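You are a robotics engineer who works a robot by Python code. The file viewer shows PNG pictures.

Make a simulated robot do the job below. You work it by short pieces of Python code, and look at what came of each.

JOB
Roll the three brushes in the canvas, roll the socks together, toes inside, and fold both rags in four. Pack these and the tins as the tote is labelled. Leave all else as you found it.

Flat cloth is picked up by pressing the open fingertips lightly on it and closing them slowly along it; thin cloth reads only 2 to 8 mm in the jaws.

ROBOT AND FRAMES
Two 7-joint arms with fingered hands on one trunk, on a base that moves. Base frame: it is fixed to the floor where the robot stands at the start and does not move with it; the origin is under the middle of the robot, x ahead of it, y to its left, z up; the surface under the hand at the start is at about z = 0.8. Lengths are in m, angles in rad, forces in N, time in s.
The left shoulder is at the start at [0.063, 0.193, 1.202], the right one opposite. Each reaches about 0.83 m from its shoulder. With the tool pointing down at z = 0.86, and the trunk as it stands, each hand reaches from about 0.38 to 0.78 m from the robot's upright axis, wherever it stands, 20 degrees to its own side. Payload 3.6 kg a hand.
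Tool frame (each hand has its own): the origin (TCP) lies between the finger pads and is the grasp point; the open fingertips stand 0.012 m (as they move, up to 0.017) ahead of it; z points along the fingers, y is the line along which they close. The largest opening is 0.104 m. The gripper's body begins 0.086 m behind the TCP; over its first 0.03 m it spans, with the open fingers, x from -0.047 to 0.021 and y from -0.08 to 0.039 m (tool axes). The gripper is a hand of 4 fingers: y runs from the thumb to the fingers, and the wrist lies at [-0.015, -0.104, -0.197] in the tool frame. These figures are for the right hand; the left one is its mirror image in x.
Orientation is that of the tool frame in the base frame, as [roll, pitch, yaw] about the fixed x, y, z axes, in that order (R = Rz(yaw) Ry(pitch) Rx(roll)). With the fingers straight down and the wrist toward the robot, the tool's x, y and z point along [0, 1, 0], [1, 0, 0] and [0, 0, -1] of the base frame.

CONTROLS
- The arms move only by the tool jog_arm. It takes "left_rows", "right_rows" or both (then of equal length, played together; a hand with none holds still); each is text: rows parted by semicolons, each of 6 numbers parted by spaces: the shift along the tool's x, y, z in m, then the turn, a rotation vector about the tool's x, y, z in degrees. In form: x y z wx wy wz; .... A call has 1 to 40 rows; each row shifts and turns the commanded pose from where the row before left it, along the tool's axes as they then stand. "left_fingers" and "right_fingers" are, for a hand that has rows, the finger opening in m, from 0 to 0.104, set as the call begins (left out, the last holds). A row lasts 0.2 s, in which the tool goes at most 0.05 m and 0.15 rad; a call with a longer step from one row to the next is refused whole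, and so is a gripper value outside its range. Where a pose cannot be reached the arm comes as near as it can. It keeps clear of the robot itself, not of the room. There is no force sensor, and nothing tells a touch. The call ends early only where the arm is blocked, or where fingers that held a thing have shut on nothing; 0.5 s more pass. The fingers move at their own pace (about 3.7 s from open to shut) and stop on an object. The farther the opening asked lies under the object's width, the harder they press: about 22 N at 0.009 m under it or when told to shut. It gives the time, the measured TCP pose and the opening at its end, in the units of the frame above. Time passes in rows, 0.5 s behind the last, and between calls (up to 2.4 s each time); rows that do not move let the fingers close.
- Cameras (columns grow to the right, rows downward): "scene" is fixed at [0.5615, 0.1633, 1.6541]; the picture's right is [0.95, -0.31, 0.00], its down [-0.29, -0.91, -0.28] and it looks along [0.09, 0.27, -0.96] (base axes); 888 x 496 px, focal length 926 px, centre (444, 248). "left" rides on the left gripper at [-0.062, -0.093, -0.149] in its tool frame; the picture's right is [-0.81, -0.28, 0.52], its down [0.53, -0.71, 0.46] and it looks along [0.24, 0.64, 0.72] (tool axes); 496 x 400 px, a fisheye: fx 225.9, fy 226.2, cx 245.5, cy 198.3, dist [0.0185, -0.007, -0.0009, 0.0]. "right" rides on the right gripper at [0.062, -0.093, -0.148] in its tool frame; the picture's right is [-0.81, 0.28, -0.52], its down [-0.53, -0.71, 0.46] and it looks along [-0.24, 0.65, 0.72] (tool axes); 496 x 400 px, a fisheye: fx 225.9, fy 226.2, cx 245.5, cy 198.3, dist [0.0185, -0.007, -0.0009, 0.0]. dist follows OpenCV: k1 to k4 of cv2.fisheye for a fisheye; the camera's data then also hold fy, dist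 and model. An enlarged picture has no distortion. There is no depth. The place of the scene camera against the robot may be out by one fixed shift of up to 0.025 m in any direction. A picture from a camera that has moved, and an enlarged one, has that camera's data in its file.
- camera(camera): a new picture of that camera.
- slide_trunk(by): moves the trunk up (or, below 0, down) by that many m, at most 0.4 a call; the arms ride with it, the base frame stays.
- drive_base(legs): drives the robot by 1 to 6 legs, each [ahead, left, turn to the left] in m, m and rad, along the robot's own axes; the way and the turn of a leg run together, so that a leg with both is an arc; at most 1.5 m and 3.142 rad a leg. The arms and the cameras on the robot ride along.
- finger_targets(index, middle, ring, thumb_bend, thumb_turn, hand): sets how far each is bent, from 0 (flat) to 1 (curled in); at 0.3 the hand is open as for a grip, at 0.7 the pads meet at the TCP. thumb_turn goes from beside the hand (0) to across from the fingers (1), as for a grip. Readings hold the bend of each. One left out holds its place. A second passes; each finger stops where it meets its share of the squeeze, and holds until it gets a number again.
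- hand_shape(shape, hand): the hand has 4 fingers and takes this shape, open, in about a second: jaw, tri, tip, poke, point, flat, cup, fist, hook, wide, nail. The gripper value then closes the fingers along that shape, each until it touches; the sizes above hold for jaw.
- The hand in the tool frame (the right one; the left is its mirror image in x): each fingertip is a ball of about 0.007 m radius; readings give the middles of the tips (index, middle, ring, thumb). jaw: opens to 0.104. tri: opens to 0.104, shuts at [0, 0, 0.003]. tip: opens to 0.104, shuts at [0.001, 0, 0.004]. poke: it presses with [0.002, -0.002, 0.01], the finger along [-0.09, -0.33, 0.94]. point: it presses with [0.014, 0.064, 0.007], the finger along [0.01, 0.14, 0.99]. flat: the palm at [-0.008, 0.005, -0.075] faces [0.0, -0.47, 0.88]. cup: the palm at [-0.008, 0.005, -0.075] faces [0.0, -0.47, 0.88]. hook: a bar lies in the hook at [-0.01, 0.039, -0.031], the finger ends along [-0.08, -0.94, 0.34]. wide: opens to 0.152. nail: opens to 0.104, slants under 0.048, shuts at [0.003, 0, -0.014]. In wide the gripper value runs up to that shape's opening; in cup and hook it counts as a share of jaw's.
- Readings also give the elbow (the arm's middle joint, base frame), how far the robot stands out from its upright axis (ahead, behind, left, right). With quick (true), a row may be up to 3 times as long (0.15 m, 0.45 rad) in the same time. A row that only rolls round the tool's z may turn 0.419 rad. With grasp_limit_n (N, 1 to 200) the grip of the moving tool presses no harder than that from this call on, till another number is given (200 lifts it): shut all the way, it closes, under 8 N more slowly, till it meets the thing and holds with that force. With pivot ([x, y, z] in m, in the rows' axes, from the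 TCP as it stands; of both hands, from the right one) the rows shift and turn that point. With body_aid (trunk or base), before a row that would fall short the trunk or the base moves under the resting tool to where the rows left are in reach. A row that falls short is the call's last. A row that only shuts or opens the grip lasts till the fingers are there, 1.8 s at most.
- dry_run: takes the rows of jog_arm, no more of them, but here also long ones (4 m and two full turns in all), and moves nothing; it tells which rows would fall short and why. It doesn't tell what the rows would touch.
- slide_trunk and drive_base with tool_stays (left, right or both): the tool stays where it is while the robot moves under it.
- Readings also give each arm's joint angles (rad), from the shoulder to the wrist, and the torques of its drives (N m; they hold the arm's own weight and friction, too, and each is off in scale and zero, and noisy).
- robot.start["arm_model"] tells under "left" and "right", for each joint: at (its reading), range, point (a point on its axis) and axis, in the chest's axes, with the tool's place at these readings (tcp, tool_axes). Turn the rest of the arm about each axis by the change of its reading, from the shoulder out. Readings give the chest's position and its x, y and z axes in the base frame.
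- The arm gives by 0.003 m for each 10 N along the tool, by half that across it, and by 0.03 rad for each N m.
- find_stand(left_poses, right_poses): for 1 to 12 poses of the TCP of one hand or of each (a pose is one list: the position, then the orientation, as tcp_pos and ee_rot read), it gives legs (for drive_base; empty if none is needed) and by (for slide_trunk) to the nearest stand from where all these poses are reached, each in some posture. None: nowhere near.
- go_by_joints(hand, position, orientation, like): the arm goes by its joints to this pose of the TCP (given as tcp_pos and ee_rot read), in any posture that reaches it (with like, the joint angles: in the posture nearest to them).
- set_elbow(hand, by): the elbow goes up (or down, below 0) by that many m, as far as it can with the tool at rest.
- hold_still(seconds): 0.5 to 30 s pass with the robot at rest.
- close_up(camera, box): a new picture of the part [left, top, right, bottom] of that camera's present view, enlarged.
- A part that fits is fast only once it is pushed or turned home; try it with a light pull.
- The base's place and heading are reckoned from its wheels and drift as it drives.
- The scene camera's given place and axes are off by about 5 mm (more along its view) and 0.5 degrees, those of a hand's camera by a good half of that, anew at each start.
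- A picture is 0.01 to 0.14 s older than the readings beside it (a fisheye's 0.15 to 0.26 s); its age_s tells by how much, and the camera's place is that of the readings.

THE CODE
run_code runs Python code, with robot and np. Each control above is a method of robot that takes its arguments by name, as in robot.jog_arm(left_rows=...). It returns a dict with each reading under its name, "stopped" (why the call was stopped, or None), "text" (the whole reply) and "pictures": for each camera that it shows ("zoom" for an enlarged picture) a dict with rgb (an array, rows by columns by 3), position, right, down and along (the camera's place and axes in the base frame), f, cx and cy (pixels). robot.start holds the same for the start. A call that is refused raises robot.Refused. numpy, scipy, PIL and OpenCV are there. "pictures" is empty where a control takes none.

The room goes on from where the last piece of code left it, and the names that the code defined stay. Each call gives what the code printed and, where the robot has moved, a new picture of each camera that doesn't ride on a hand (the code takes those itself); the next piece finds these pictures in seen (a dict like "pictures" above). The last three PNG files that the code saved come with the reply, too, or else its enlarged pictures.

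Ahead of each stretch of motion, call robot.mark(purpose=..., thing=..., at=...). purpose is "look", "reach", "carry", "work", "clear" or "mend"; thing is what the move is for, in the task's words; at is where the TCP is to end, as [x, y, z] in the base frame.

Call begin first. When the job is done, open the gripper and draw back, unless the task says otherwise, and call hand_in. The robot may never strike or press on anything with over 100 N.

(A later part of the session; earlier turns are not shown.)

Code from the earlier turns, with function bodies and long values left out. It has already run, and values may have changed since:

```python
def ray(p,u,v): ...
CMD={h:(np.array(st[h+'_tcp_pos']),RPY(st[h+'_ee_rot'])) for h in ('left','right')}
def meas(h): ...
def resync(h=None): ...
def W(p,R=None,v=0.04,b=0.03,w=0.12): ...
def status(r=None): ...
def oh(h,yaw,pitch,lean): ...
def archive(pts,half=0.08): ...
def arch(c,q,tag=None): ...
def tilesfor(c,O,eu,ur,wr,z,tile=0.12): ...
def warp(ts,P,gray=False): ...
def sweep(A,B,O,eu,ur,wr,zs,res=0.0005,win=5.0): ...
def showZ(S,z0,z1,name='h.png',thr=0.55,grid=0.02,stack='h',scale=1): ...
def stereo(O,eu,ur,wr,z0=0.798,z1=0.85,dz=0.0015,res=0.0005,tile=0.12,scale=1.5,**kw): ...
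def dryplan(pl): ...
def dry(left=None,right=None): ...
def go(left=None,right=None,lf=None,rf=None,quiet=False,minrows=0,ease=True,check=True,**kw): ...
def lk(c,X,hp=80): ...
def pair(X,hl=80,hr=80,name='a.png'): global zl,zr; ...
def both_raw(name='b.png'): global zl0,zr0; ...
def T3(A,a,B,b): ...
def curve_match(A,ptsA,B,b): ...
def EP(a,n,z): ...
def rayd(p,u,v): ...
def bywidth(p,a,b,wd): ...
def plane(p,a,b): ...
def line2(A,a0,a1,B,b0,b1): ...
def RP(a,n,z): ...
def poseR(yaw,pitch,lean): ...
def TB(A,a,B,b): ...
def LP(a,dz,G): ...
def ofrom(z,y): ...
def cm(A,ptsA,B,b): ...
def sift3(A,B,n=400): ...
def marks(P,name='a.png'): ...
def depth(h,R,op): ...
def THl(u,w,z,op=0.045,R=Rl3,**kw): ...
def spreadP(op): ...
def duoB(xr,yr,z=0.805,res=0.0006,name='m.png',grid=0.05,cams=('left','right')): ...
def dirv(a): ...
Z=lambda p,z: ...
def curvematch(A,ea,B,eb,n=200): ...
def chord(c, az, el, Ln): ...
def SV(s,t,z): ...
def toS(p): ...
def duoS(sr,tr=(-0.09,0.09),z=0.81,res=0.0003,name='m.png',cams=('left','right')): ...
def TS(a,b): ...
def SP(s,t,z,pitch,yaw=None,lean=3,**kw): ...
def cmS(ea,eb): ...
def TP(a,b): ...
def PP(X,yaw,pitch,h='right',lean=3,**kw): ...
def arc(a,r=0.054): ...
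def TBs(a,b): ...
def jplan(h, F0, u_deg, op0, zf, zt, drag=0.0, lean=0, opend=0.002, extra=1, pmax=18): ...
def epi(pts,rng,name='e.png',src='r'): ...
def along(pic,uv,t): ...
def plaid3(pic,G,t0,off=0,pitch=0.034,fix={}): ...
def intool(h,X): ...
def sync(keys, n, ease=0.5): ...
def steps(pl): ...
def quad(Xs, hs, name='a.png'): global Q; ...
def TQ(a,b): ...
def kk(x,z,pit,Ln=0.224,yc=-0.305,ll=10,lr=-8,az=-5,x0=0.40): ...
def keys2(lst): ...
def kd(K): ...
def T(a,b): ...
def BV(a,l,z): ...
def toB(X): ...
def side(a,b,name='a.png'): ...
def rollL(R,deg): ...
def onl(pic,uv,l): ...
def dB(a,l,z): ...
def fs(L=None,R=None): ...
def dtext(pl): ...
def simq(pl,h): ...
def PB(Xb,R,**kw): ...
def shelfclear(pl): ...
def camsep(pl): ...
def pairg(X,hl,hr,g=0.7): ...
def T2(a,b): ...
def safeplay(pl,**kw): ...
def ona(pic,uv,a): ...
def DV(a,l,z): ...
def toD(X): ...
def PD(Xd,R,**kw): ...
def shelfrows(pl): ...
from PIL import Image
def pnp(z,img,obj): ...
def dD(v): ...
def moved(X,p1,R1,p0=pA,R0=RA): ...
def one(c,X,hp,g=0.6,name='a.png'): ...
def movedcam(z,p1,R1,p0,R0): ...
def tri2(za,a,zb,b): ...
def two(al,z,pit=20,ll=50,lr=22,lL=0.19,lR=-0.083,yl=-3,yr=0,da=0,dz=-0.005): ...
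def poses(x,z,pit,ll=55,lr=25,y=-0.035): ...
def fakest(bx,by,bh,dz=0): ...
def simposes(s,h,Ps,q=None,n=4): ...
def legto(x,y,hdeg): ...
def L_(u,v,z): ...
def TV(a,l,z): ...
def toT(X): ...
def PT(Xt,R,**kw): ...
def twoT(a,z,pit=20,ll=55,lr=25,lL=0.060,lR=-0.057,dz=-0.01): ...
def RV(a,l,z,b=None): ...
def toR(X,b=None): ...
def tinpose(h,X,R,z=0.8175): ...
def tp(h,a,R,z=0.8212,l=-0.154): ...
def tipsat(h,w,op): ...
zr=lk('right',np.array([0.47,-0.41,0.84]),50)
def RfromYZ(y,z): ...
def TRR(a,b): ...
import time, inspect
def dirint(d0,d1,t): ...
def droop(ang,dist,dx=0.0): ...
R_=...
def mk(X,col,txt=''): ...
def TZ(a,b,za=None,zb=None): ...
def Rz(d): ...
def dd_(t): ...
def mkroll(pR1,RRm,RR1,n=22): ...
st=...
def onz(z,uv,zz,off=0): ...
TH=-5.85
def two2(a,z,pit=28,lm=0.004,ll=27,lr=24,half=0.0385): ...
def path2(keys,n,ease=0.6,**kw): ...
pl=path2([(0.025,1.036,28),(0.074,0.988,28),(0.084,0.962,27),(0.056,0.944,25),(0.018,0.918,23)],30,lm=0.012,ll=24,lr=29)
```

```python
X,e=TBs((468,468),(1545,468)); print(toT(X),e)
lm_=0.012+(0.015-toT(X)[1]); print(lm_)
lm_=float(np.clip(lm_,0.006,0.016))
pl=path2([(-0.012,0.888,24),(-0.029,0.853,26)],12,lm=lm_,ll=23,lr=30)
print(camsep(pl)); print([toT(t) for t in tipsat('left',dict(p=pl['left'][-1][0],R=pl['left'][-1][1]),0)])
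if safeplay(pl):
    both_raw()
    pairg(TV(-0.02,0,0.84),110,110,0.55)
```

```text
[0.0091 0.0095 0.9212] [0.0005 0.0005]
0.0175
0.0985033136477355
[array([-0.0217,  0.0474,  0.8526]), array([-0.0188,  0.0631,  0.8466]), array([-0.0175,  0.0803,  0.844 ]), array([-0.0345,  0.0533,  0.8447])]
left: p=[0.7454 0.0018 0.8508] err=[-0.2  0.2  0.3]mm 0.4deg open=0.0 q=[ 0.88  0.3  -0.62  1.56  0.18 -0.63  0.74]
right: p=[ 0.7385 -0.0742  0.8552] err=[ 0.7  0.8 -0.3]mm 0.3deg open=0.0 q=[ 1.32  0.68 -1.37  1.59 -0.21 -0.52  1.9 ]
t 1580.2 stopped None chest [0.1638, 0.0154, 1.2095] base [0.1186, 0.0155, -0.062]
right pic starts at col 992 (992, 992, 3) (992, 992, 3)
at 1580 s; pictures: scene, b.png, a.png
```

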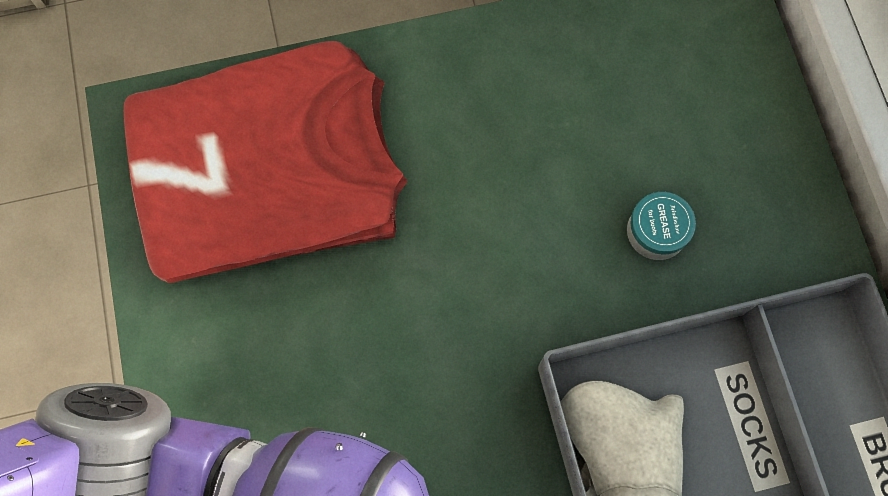

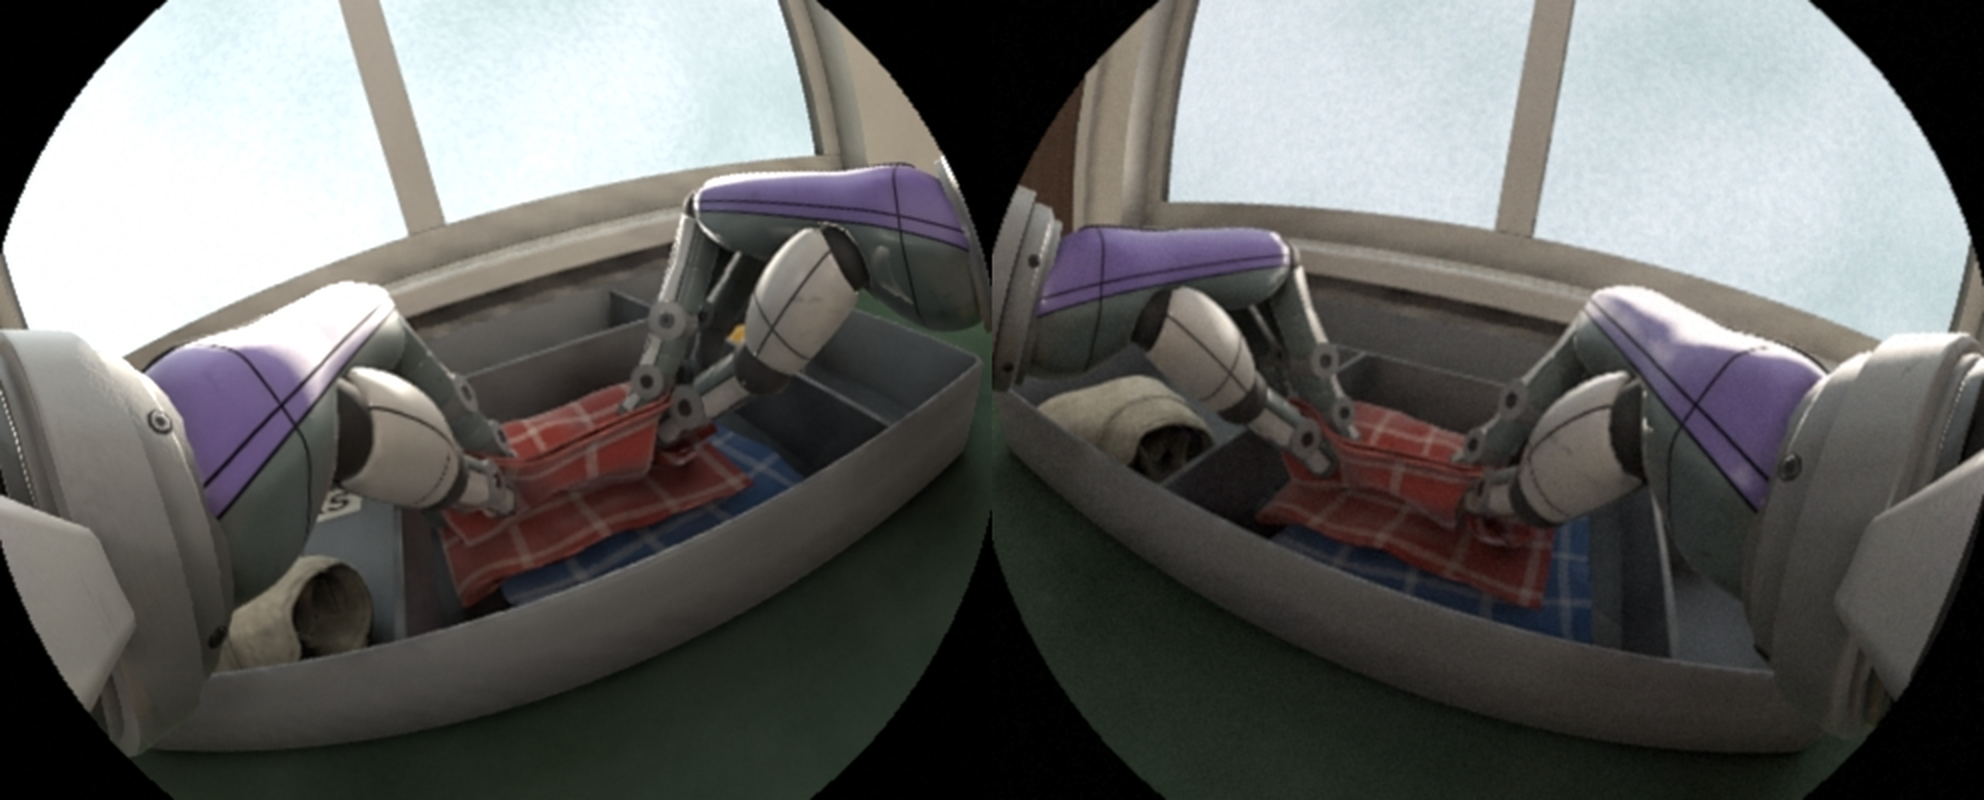

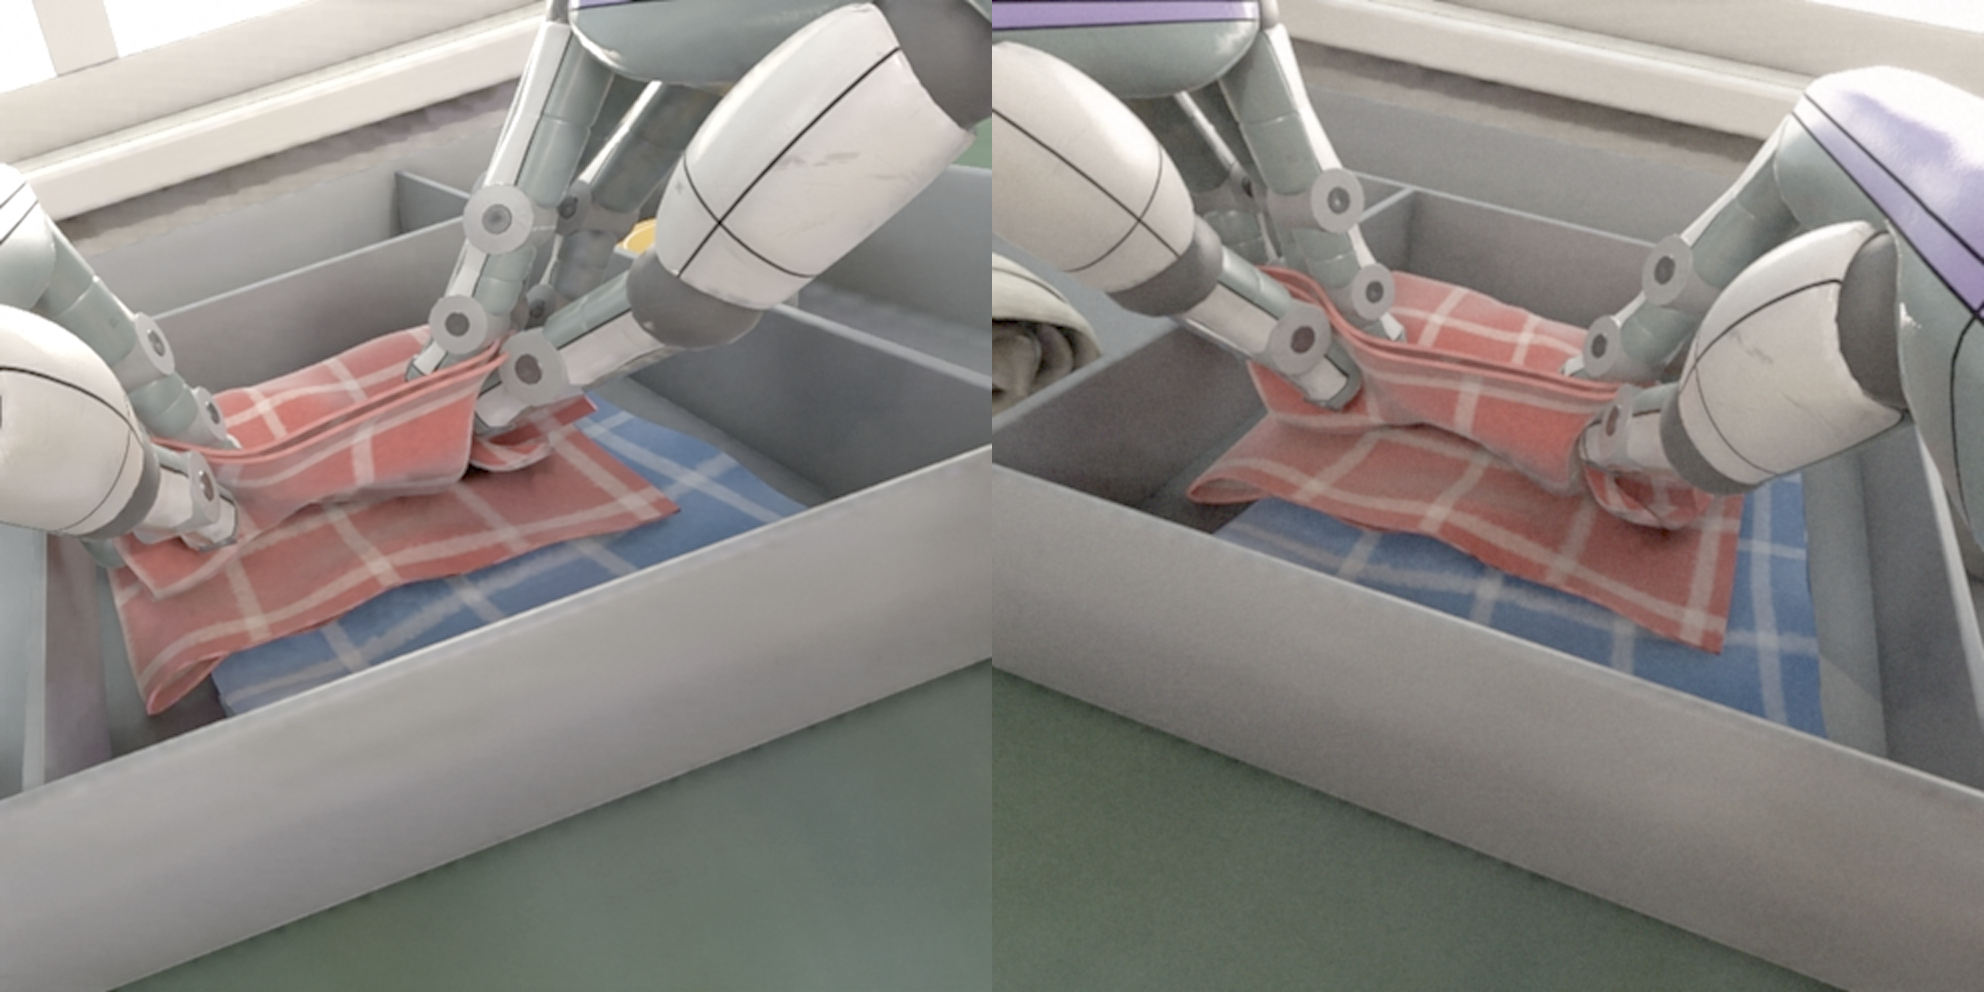

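```python
pL,RL=CMD['left']; pR,RR=CMD['right']
eA=TV(1,0,0)-TV(0,0,0); eL=TV(0,1,0)-TV(0,0,0); eZ=np.array([0,0,1.])
k1=lambda p,s:p-0.014*eA+0.014*eZ+s*0.003*eL
k2=lambda p,s:p-0.04*eA+0.05*eZ+s*0.015*eL
k3=lambda p,s:p-0.085*eA+0.11*eZ+s*0.045*eL
plh=sync({'left':[W(pL,RL)],'right':[W(pR,RR)]},5)
pl2=sync({'left':[W(k1(pL,1),RL),W(k2(pL,1),RL),W(k3(pL,1),oh('left',TH,18,18))],'right':[W(k1(pR,-1),RR),W(k2(pR,-1),RR),W(k3(pR,-1),oh('right',TH,18,18))]},13)
pl={h:plh[h]+pl2[h] for h in plh}
steps(pl); print(camsep(pl))
robot.mark(purpose='clear',thing='red rag',at=pl['left'][-1][0].tolist())
if safeplay(pl,lf=0.034,rf=0.034):
    both_raw()
    pairg(TV(0.01,0,0.82),75,75,0.55)
```

```text
left max step 0.0188 max rot 0.041
right max step 0.0188 max rot 0.063
dist [0.077 0.077 0.077 0.077 0.077 0.077 0.078 0.079 0.081 0.084 0.089 0.096 0.105 0.116 0.13  0.144 0.157 0.167]
0.09850496752844494
left: p=[0.6658 0.0559 0.9608] err=[0.2 0.9 0.3]mm 0.1deg open=0.0344 q=[ 0.9   0.5  -0.53  2.12  0.34 -1.25  0.8 ]
right: p=[ 0.6491 -0.1109  0.9658] err=[0.5 0.2 0.3]mm 0.1deg open=0.0338 q=[ 1.63  0.94 -1.46  2.18  0.34 -1.06  1.61]
t 1585.5 stopped None chest [0.1639, 0.0154, 1.2091] base [0.1186, 0.0155, -0.062]
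right pic starts at col 992 (992, 992, 3) (992, 992, 3)
at 1586 s; pictures: scene, b.png, a.png
```

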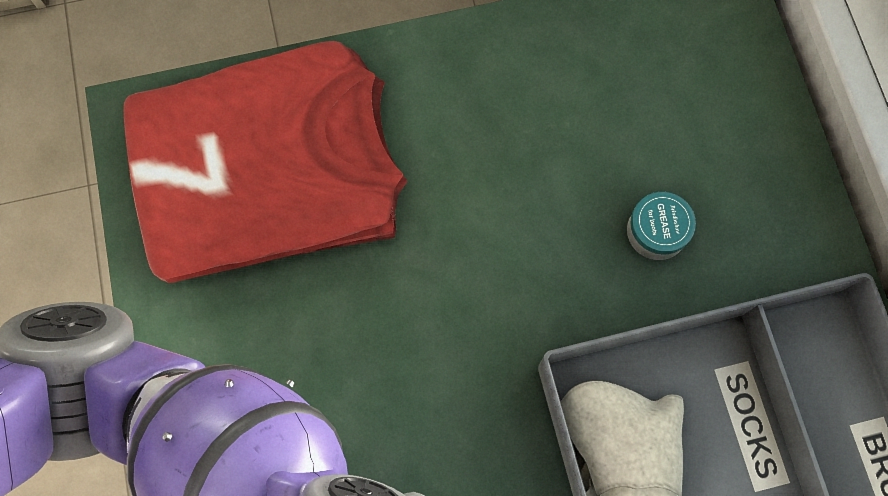

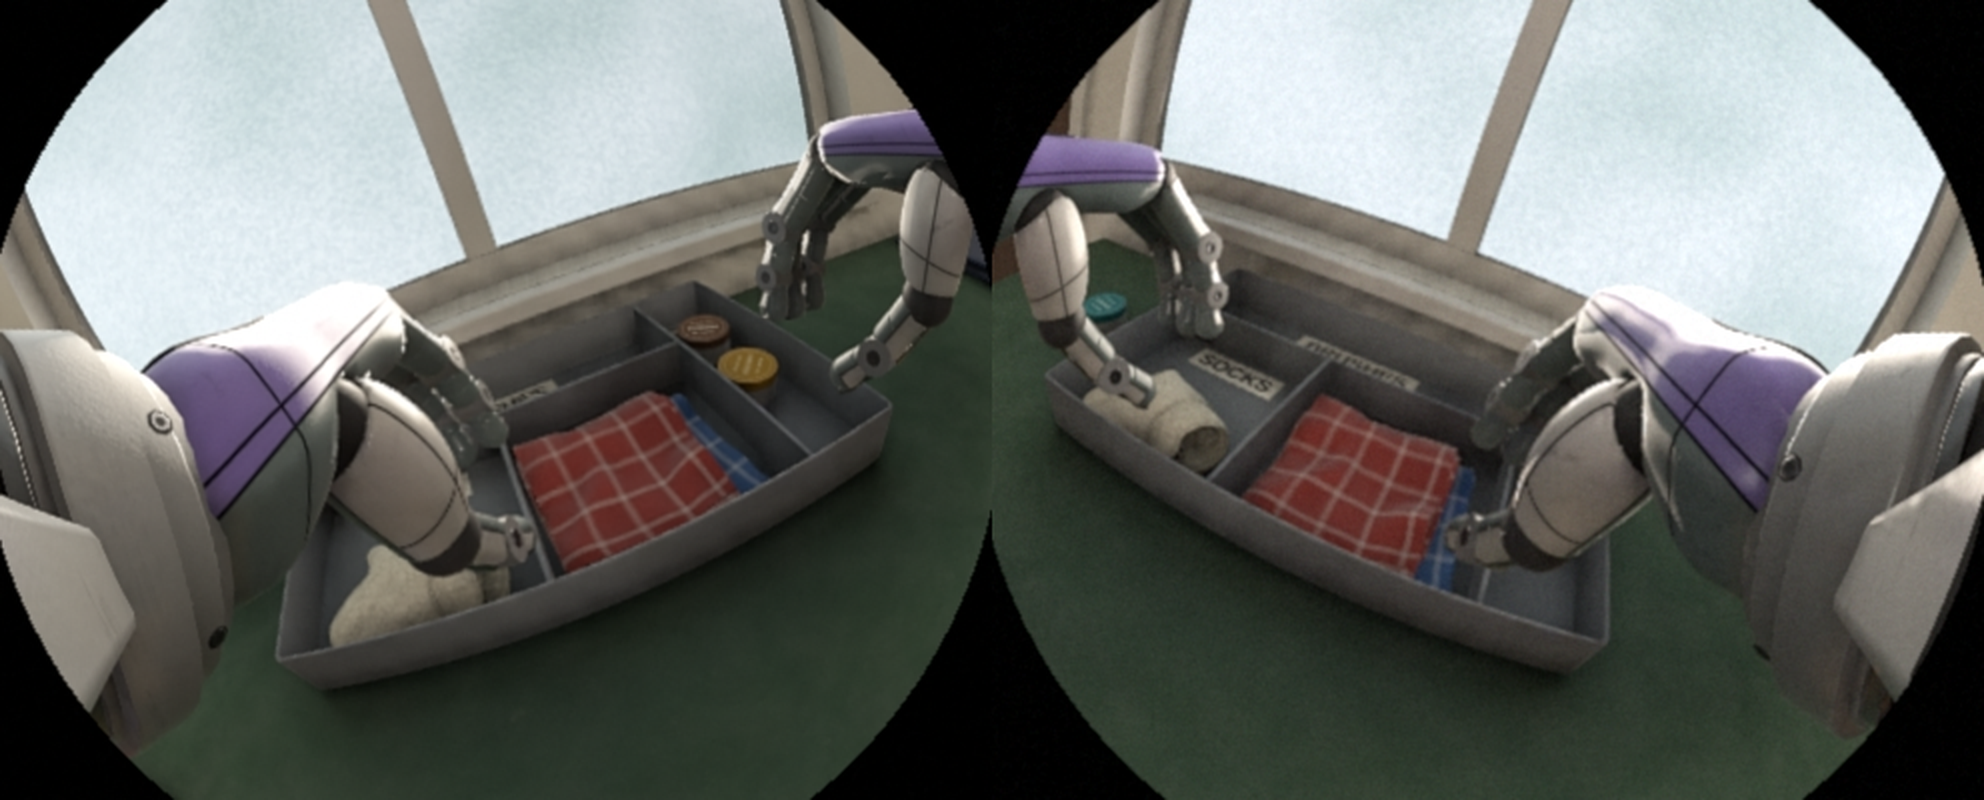

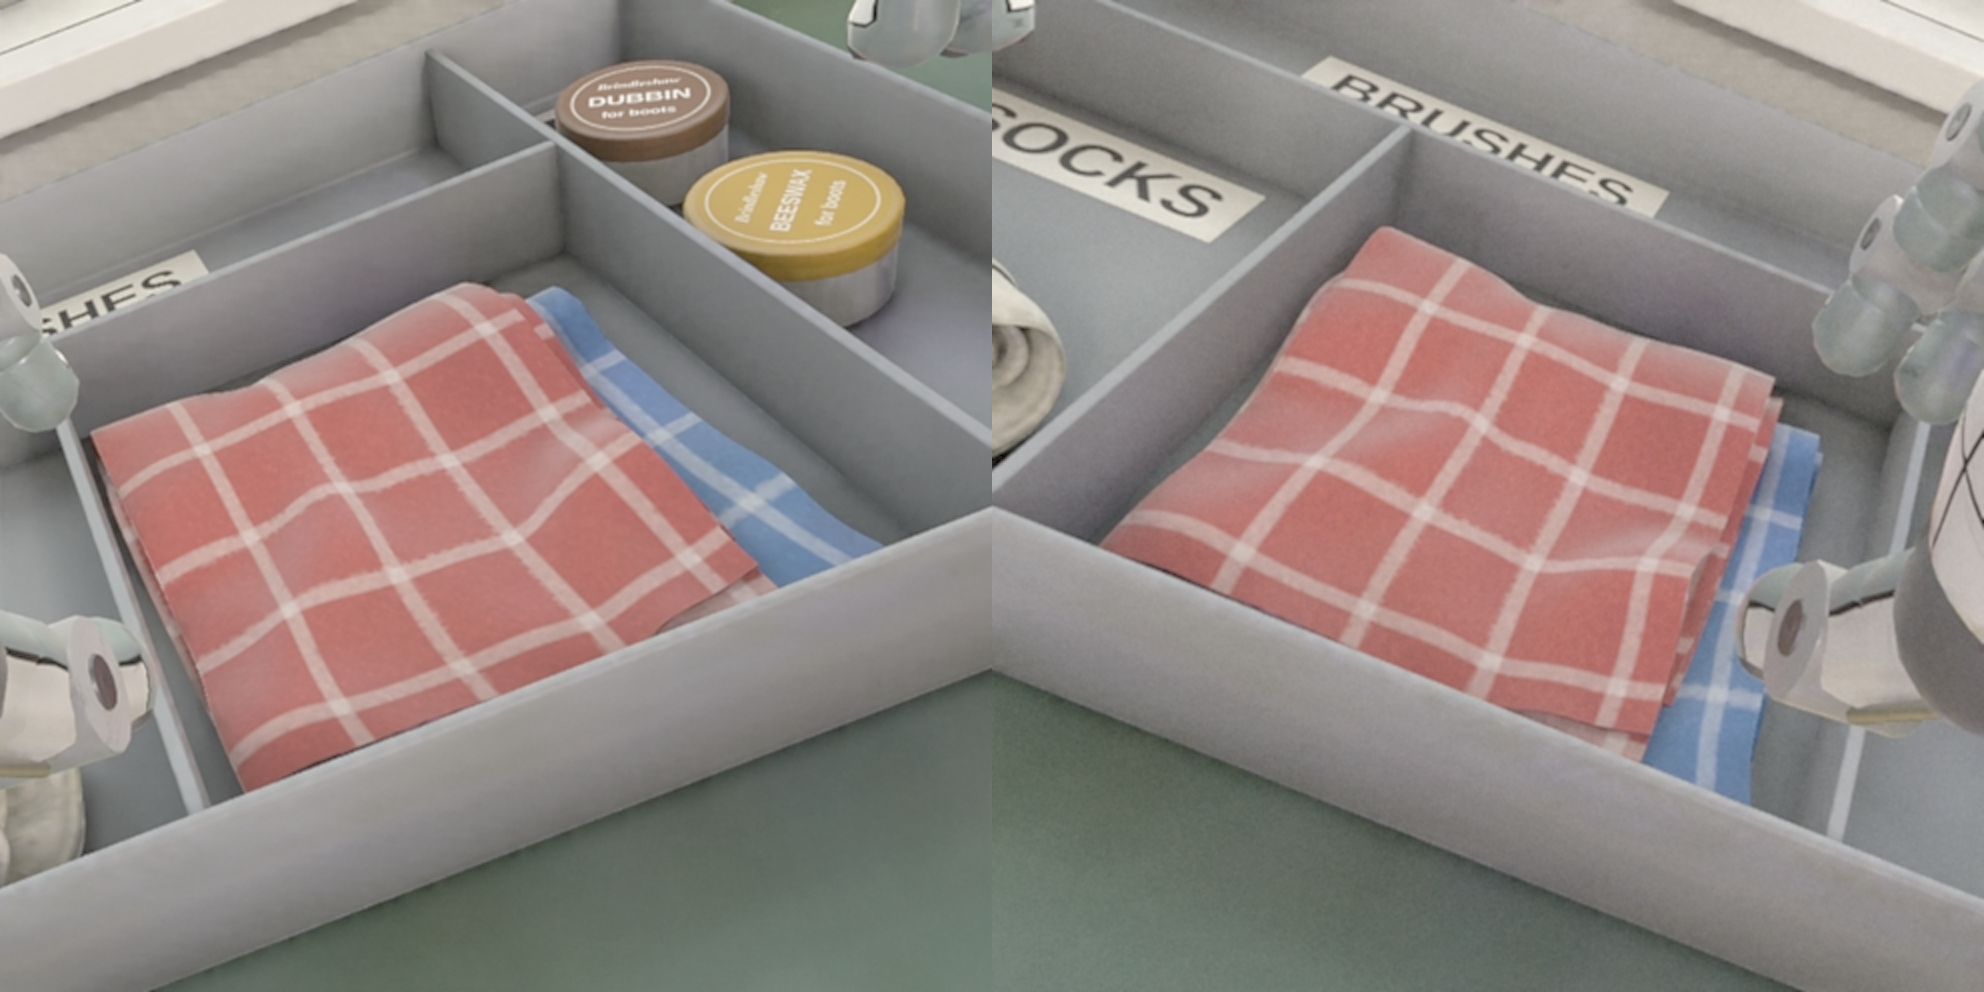

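```python
for nm,a,b in [('far left',(93,432),(1383,228)),('far right',(478,285),(1773,376)),('near right',(757,568),(1657,735)),('xm',(343,488),(1483,420)),('xfl',(205,447),(1428,308)),('xnl',(338,706),(1243,550))]:
    X,e=TBs(a,b); print(nm,toT(X),e)
print('junction',toT(L_(557,143,0.848)),'tins div far',toT(L_(430,52,0.848)),'socks junction',toT(R_(1408,125,0.848)),'far floor',toT(L_(435,148,0.805)))
robot.mark(purpose='reach',thing='canvas roll with the brushes',at=[0.42,0.09,0.95])
st=robot.hand_shape(shape='jaw',hand='right')
st=robot.drive_base(legs=[legto(-0.085,-0.03,2.5)]); print(st['stopped']); resync(); status()
both_raw()
```

```text
far left [0.0688 0.088  0.8251] [0.0001 0.0001]
far right [ 0.0669 -0.0518  0.8276] [0.0018 0.0018]
near right [-0.0598 -0.0585  0.8099] [0.0008 0.0008]
xm [0.0097 0.0235 0.8189] [0.0009 0.0009]
xfl [0.0378 0.0563 0.8279] [0.0001 0.0001]
xnl [-0.06    0.0548  0.8184] [0.0004 0.0004]
Traceback (most recent call last):
  File "code703", line 3, in <module>
    print('junction',toT(L_(557,143,0.848)),'tins div far',toT(L_(430,52,0.848)),'socks junction',toT(R_(1408,125,0.848)),'far floor',toT(L_(435,148,0.805)))
                         ~~^^^^^^^^^^^^^^^
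  File "code603", line 3, in L_
    def L_(u,v,z): return np.round(onz(zl,u/2,v/2,z),4)
                                   ~~~^^^^^^^^^^^^^^
  File "code695", line 2, in onz
    d=ray(z,(uv[0]-off)/2,uv[1]/2); c=np.array(z['position']); return c+d*(zz-c[2])/d[2]
             ~~^^^
TypeError: 'float' object is not subscriptable
at 1586 s; pictures: none, as the robot has not moved
```

```python
def onz(z,u,v,zz):
    d=ray(z,u,v); c=np.array(z['position']); return c+d*(zz-c[2])/d[2]
print('junction',toT(L_(557,143,0.848)),'tins div far',toT(L_(430,52,0.848)),'socks junction',toT(R_(1408,125,0.848)),'far floor',toT(L_(435,148,0.805)))
robot.mark(purpose='reach',thing='canvas roll with the brushes',at=[0.46,0.07,0.96])
st=robot.hand_shape(shape='jaw',hand='right')
st=robot.drive_base(legs=[legto(-0.085,-0.03,2.5)]); print(st['stopped']); resync(); status()
both_raw()
```

```text
Traceback (most recent call last):
  File "code704", line 3, in <module>
    print('junction',toT(L_(557,143,0.848)),'tins div far',toT(L_(430,52,0.848)),'socks junction',toT(R_(1408,125,0.848)),'far floor',toT(L_(435,148,0.805)))
                                                                                                      ~~^^^^^^^^^^^^^^^^
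TypeError: 'numpy.ndarray' object is not callable
at 1586 s; pictures: none, as the robot has not moved
```

```python
def R_(u,v,z): return np.round(onz(zr,(u-992)/2,v/2,z),4)
print('junction',toT(L_(557,143,0.848)),'tins div far',toT(L_(430,52,0.848)),'socks junction',toT(R_(1408,125,0.848)),'far floor',toT(L_(435,148,0.805)))
robot.mark(purpose='reach',thing='canvas roll with the brushes',at=[0.46,0.07,0.96])
st=robot.hand_shape(shape='jaw',hand='right')
st=robot.drive_base(legs=[legto(-0.085,-0.03,2.5)]); print(st['stopped']); resync(); status()
both_raw()
```

```text
junction [ 0.0962 -0.1003  0.848 ] tins div far [ 0.1936 -0.1014  0.848 ] socks junction [0.0976 0.0974 0.848 ] far floor [ 0.1898 -0.0956  0.805 ]
None
left: p=[0.4542 0.0689 0.961 ] err=[0. 0. 0.]mm 0.0deg open=0.0344 q=[ 0.9   0.5  -0.53  2.12  0.34 -1.25  0.8 ]
right: p=[ 0.4561 -0.0987  0.9659] err=[0. 0. 0.]mm 0.0deg open=0.0981 q=[ 1.63  0.94 -1.46  2.18  0.34 -1.06  1.61]
t 1588.4 stopped None chest [-0.0402, -0.0271, 1.2092] base [-0.0829, -0.0303, 0.05]
at 1588 s; pictures: scene, b.png
```

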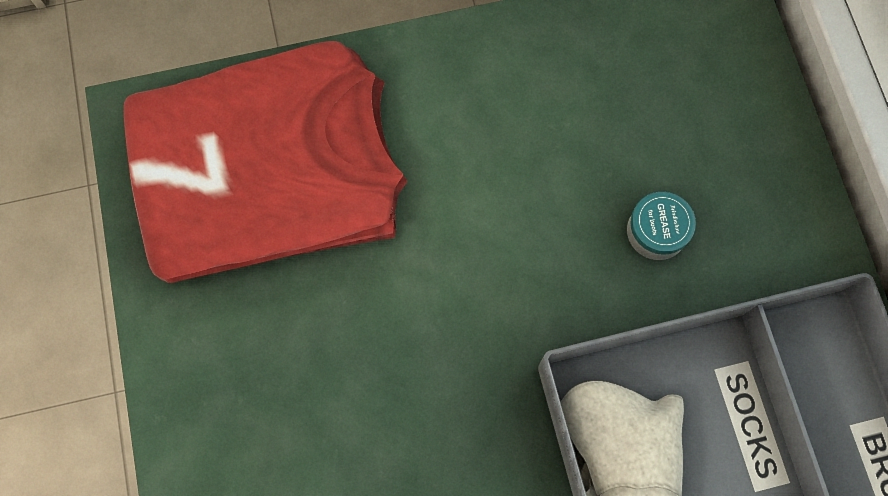

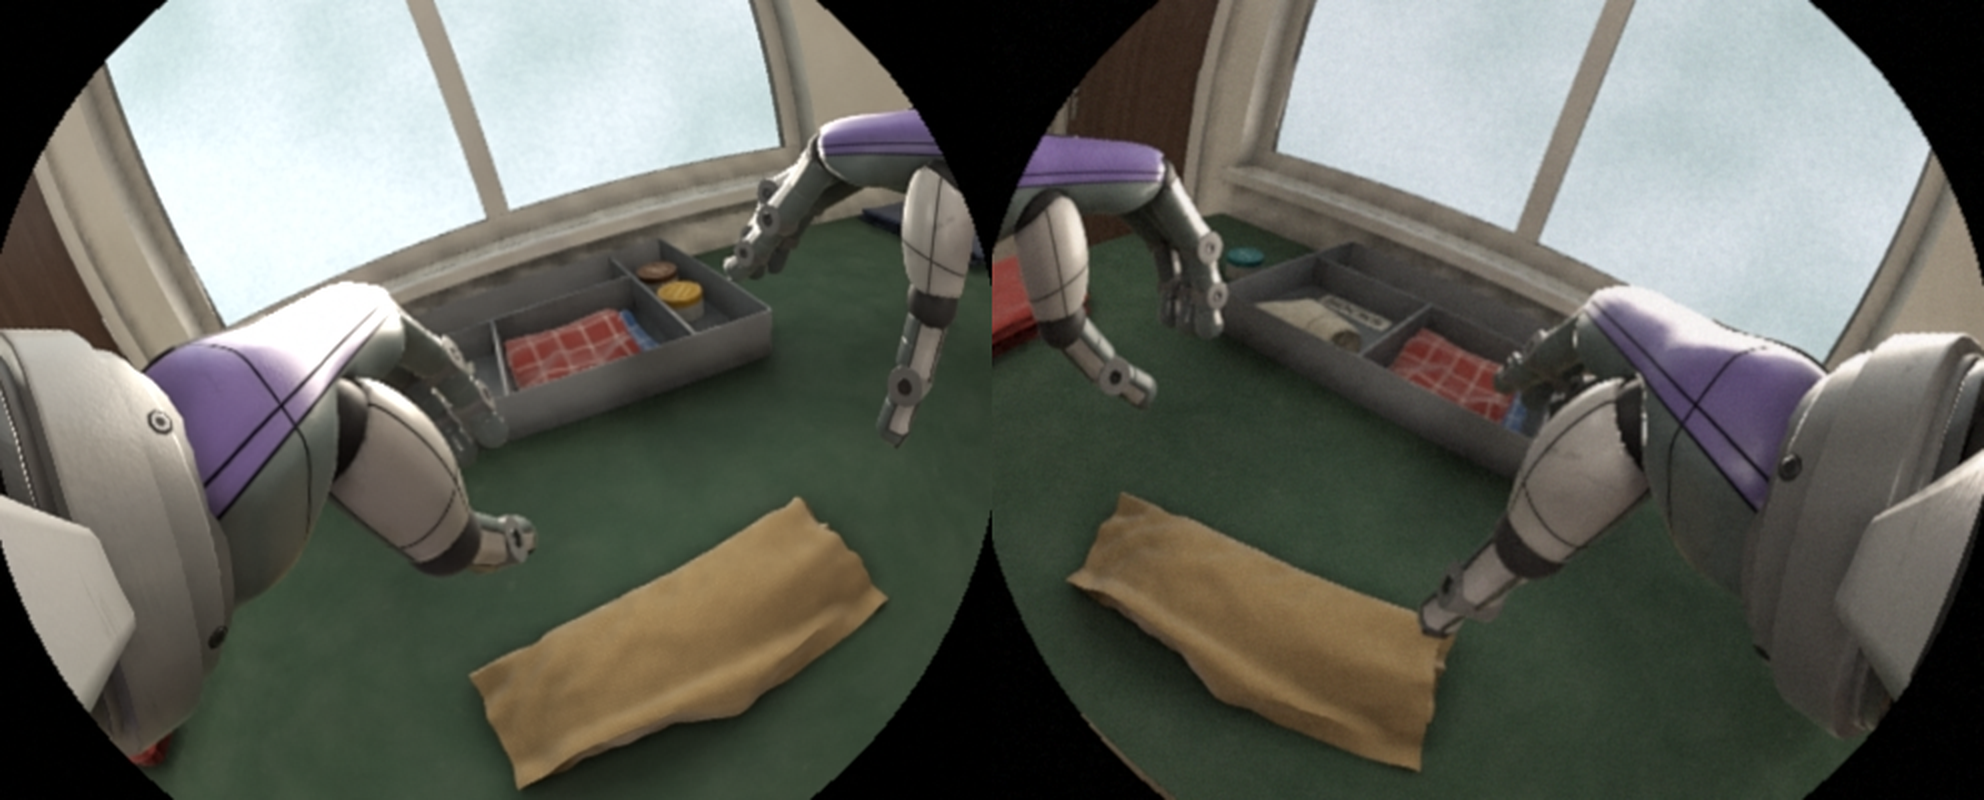

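```python
pairg(np.array([0.42,0.0,0.815]),118,118,0.7)
print(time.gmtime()[3:6])
```

```text
right pic starts at col 992 (992, 992, 3) (992, 992, 3)
(9, 1, 42)
at 1588 s; pictures: a.png
```

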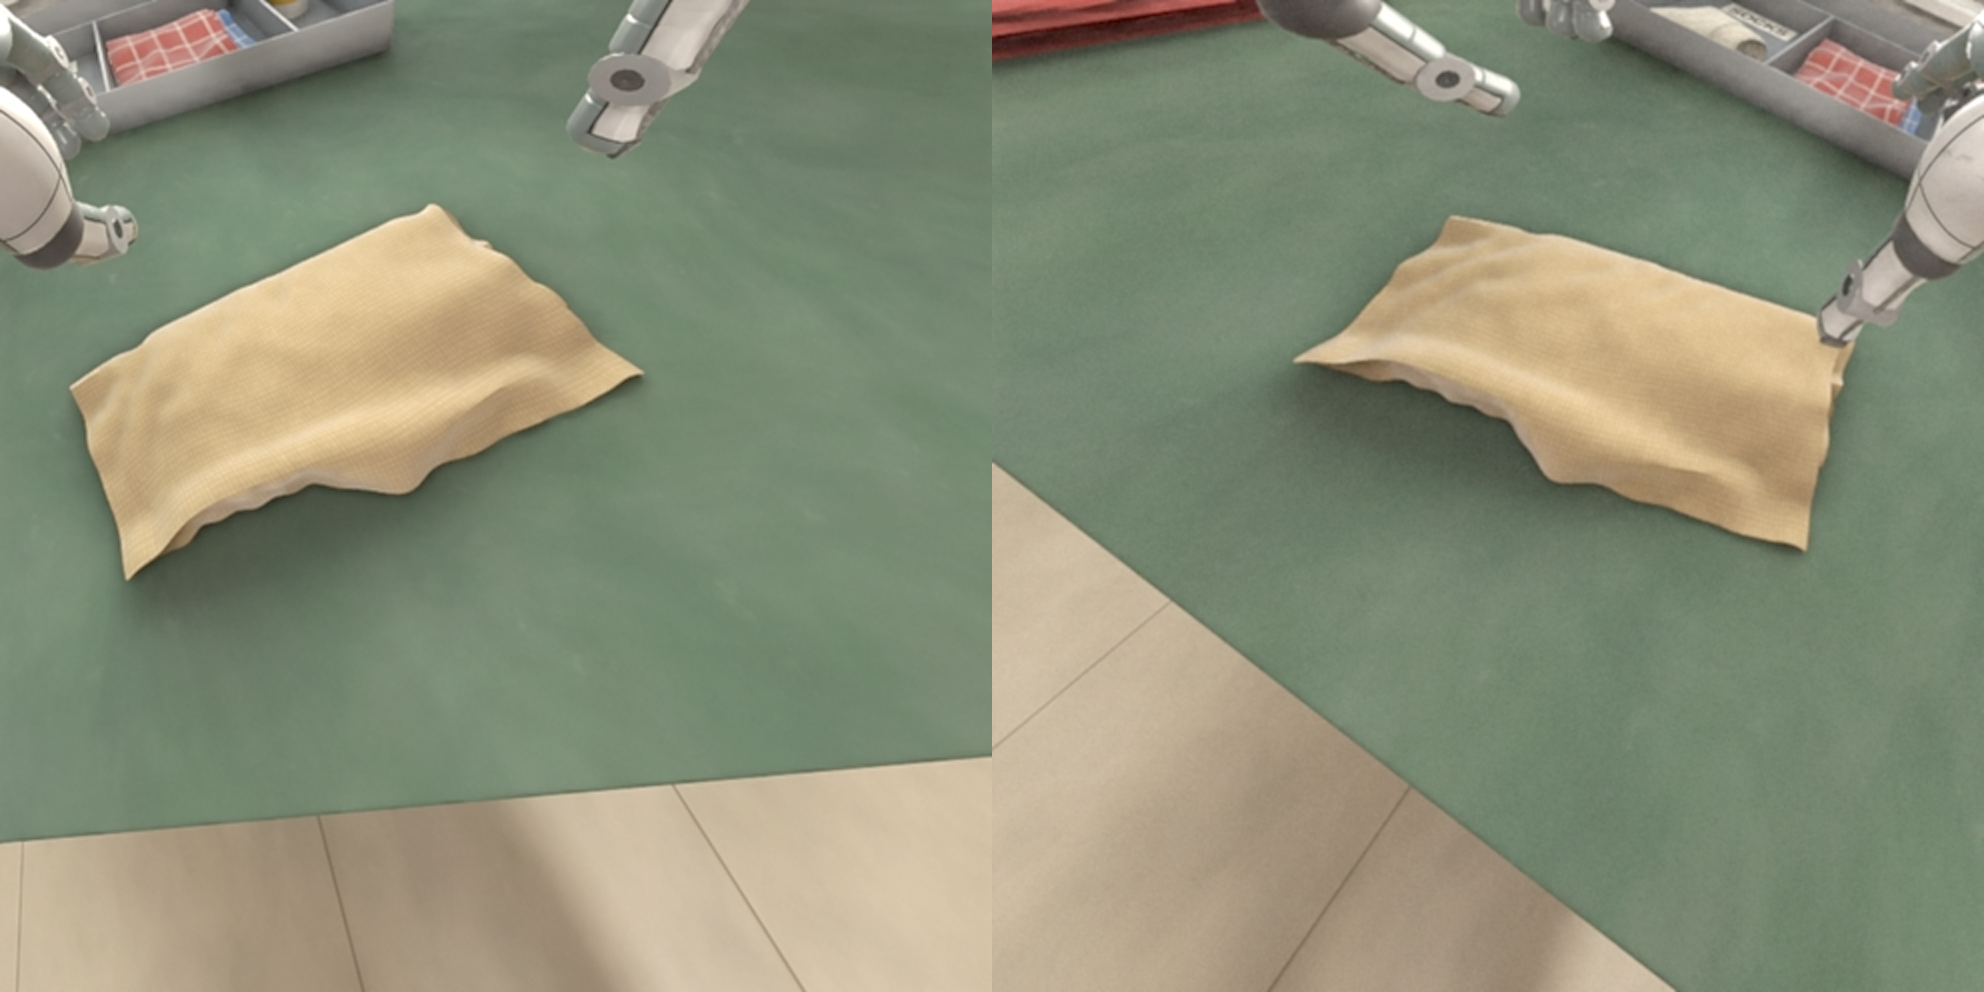

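```python
for nm,a,b in [('near left',(128,578),(1293,361)),('near right',(644,373),(1805,549)),('far left',(70,388),(1452,215)),('bump',(410,492),(1552,480)),('notch',(312,486),(1507,420)),('far l2',(150,335),(1540,232))]:
    X,e=TBs(a,b); print(nm,X,e)
print('far right',L_(434,204,0.822))
import types
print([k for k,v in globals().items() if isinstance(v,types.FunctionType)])
```

```text
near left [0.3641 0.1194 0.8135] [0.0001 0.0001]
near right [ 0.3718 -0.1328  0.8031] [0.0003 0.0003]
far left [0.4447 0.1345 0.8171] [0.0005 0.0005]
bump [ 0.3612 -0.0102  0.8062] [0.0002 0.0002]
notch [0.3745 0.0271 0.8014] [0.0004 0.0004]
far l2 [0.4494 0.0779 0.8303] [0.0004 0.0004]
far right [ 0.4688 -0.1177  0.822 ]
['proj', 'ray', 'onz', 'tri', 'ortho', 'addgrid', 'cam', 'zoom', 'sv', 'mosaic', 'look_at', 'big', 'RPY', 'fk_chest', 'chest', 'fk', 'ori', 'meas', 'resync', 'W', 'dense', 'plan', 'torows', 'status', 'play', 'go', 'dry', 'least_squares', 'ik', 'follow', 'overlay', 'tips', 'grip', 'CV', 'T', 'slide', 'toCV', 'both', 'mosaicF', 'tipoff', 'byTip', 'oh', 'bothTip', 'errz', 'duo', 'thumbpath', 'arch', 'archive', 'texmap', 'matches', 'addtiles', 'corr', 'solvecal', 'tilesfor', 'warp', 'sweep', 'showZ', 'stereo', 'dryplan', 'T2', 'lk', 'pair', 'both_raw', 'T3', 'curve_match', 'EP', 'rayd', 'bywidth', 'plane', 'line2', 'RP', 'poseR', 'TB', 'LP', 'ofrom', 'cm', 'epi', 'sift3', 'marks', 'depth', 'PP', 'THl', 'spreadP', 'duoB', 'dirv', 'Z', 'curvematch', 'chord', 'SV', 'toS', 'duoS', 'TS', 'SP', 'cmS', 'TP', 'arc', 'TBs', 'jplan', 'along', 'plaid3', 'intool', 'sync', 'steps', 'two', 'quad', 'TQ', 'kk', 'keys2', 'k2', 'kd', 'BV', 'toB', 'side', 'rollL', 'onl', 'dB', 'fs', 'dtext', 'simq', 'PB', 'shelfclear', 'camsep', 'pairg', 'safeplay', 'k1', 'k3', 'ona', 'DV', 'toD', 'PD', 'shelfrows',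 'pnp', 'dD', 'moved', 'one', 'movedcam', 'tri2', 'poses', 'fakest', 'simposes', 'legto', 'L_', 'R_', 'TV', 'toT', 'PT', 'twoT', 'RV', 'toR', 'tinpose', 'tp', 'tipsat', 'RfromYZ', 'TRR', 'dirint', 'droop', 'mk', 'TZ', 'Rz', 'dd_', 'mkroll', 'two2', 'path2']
at 1588 s; pictures: none, as the robot has not moved
```

```python
C0=np.array([0.415,0.0,0.0]); hc=np.radians(3.5); cu=np.array([np.cos(hc),np.sin(hc),0]); cw=np.array([-cu[1],cu[0],0])
S=stereo(C0,cu,(-0.075,0.075),(-0.15,0.15),0.798,0.85,0.001,res=0.0005,tile=0.075,scale=2,thr=0.4,grid=0.01,stack='v')
```

```text
at 1588 s; pictures: h.png
```

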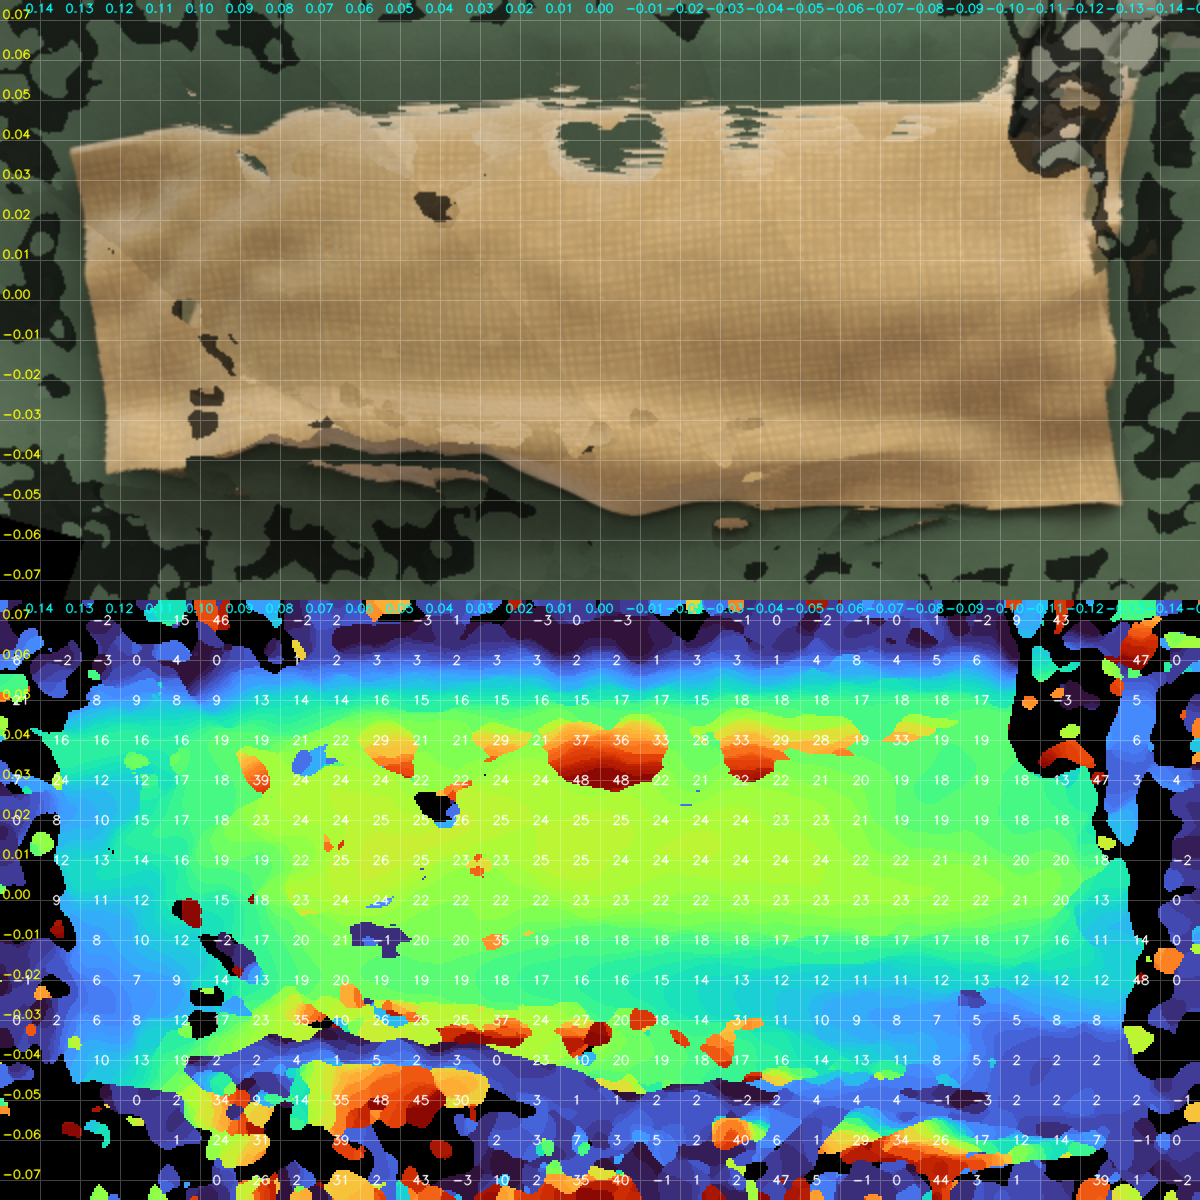

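```python
import os
print(sorted(os.listdir('.'))[:80]); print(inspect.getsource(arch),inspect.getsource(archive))
ps=robot.start['pictures']; print({k:v['rgb'].shape for k,v in ps.items()})
Image.fromarray(np.hstack([ps['left']['rgb'],ps['right']['rgb']]).astype(np.uint8)).resize((1984,800),Image.LANCZOS).save('b.png') if 'left' in ps else None
```

```text
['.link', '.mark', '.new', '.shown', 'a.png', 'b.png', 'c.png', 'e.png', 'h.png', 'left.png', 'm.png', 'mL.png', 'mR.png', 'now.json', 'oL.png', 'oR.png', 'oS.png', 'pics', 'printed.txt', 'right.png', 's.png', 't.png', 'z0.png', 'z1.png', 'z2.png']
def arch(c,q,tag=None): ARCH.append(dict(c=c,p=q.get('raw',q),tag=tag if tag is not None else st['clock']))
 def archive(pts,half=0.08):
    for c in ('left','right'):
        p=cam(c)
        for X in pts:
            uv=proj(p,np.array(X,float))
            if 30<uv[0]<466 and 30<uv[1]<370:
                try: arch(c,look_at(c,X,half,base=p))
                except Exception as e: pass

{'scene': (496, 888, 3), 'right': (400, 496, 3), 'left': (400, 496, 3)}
at 1588 s; pictures: b.png
```

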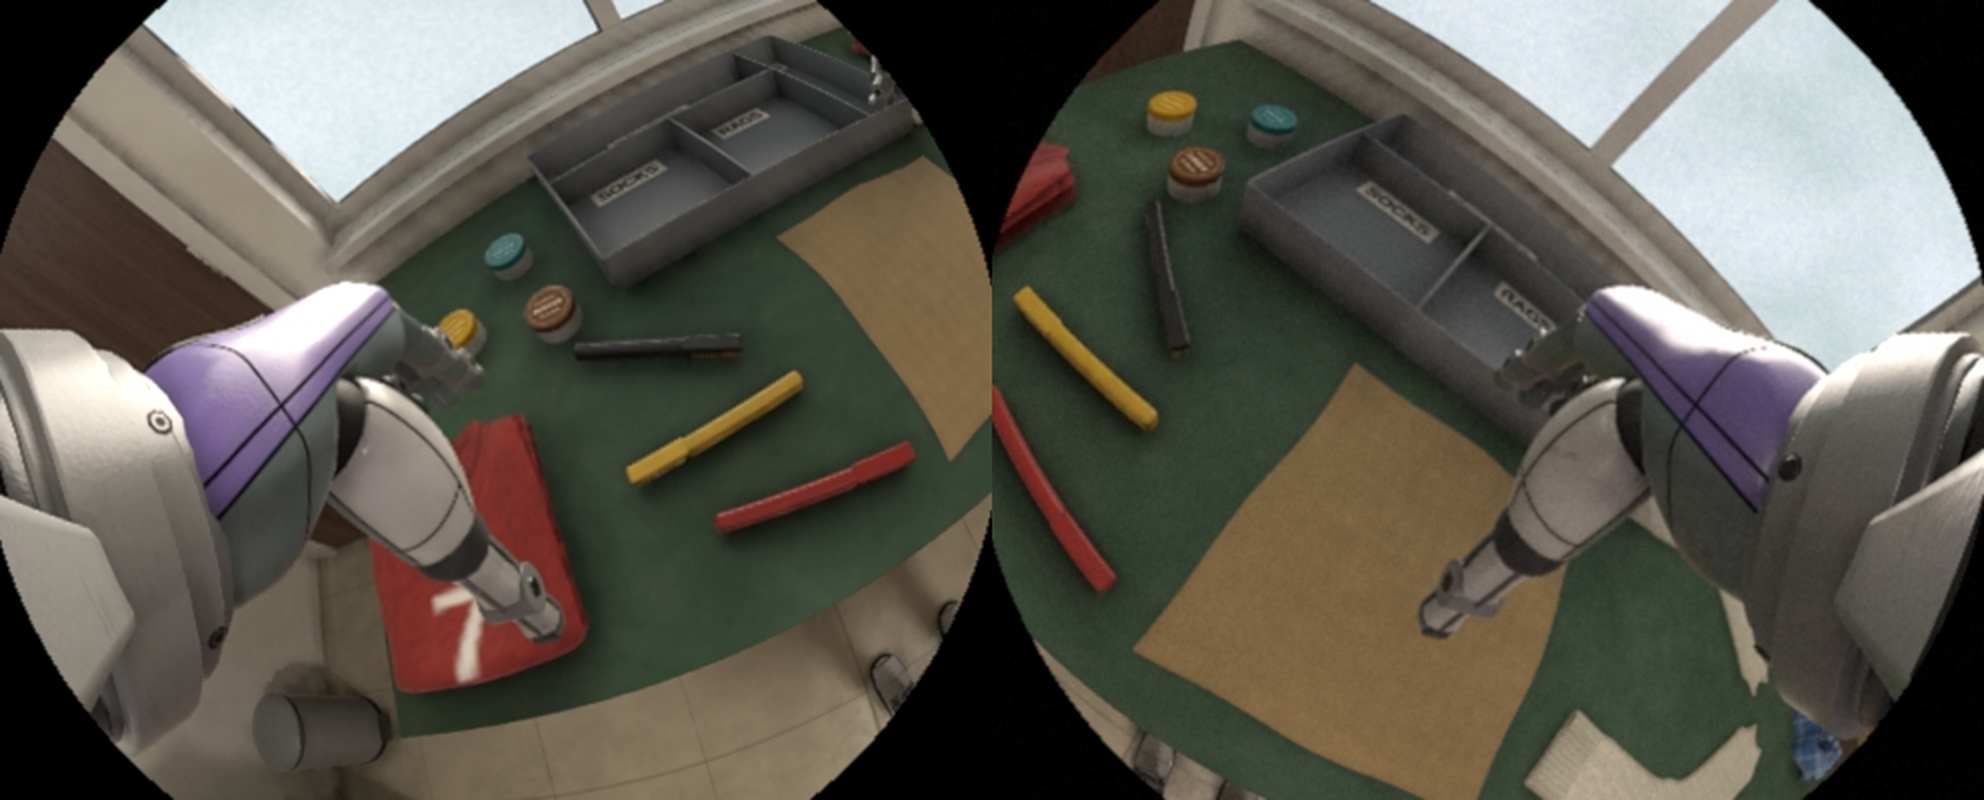

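```python
pL,RL=meas('left')
pairg(pL+RL@np.array([0,0,-0.03]),75,62,0.6)
```

```text
right pic starts at col 992 (992, 992, 3) (992, 992, 3)
at 1588 s; pictures: a.png
```

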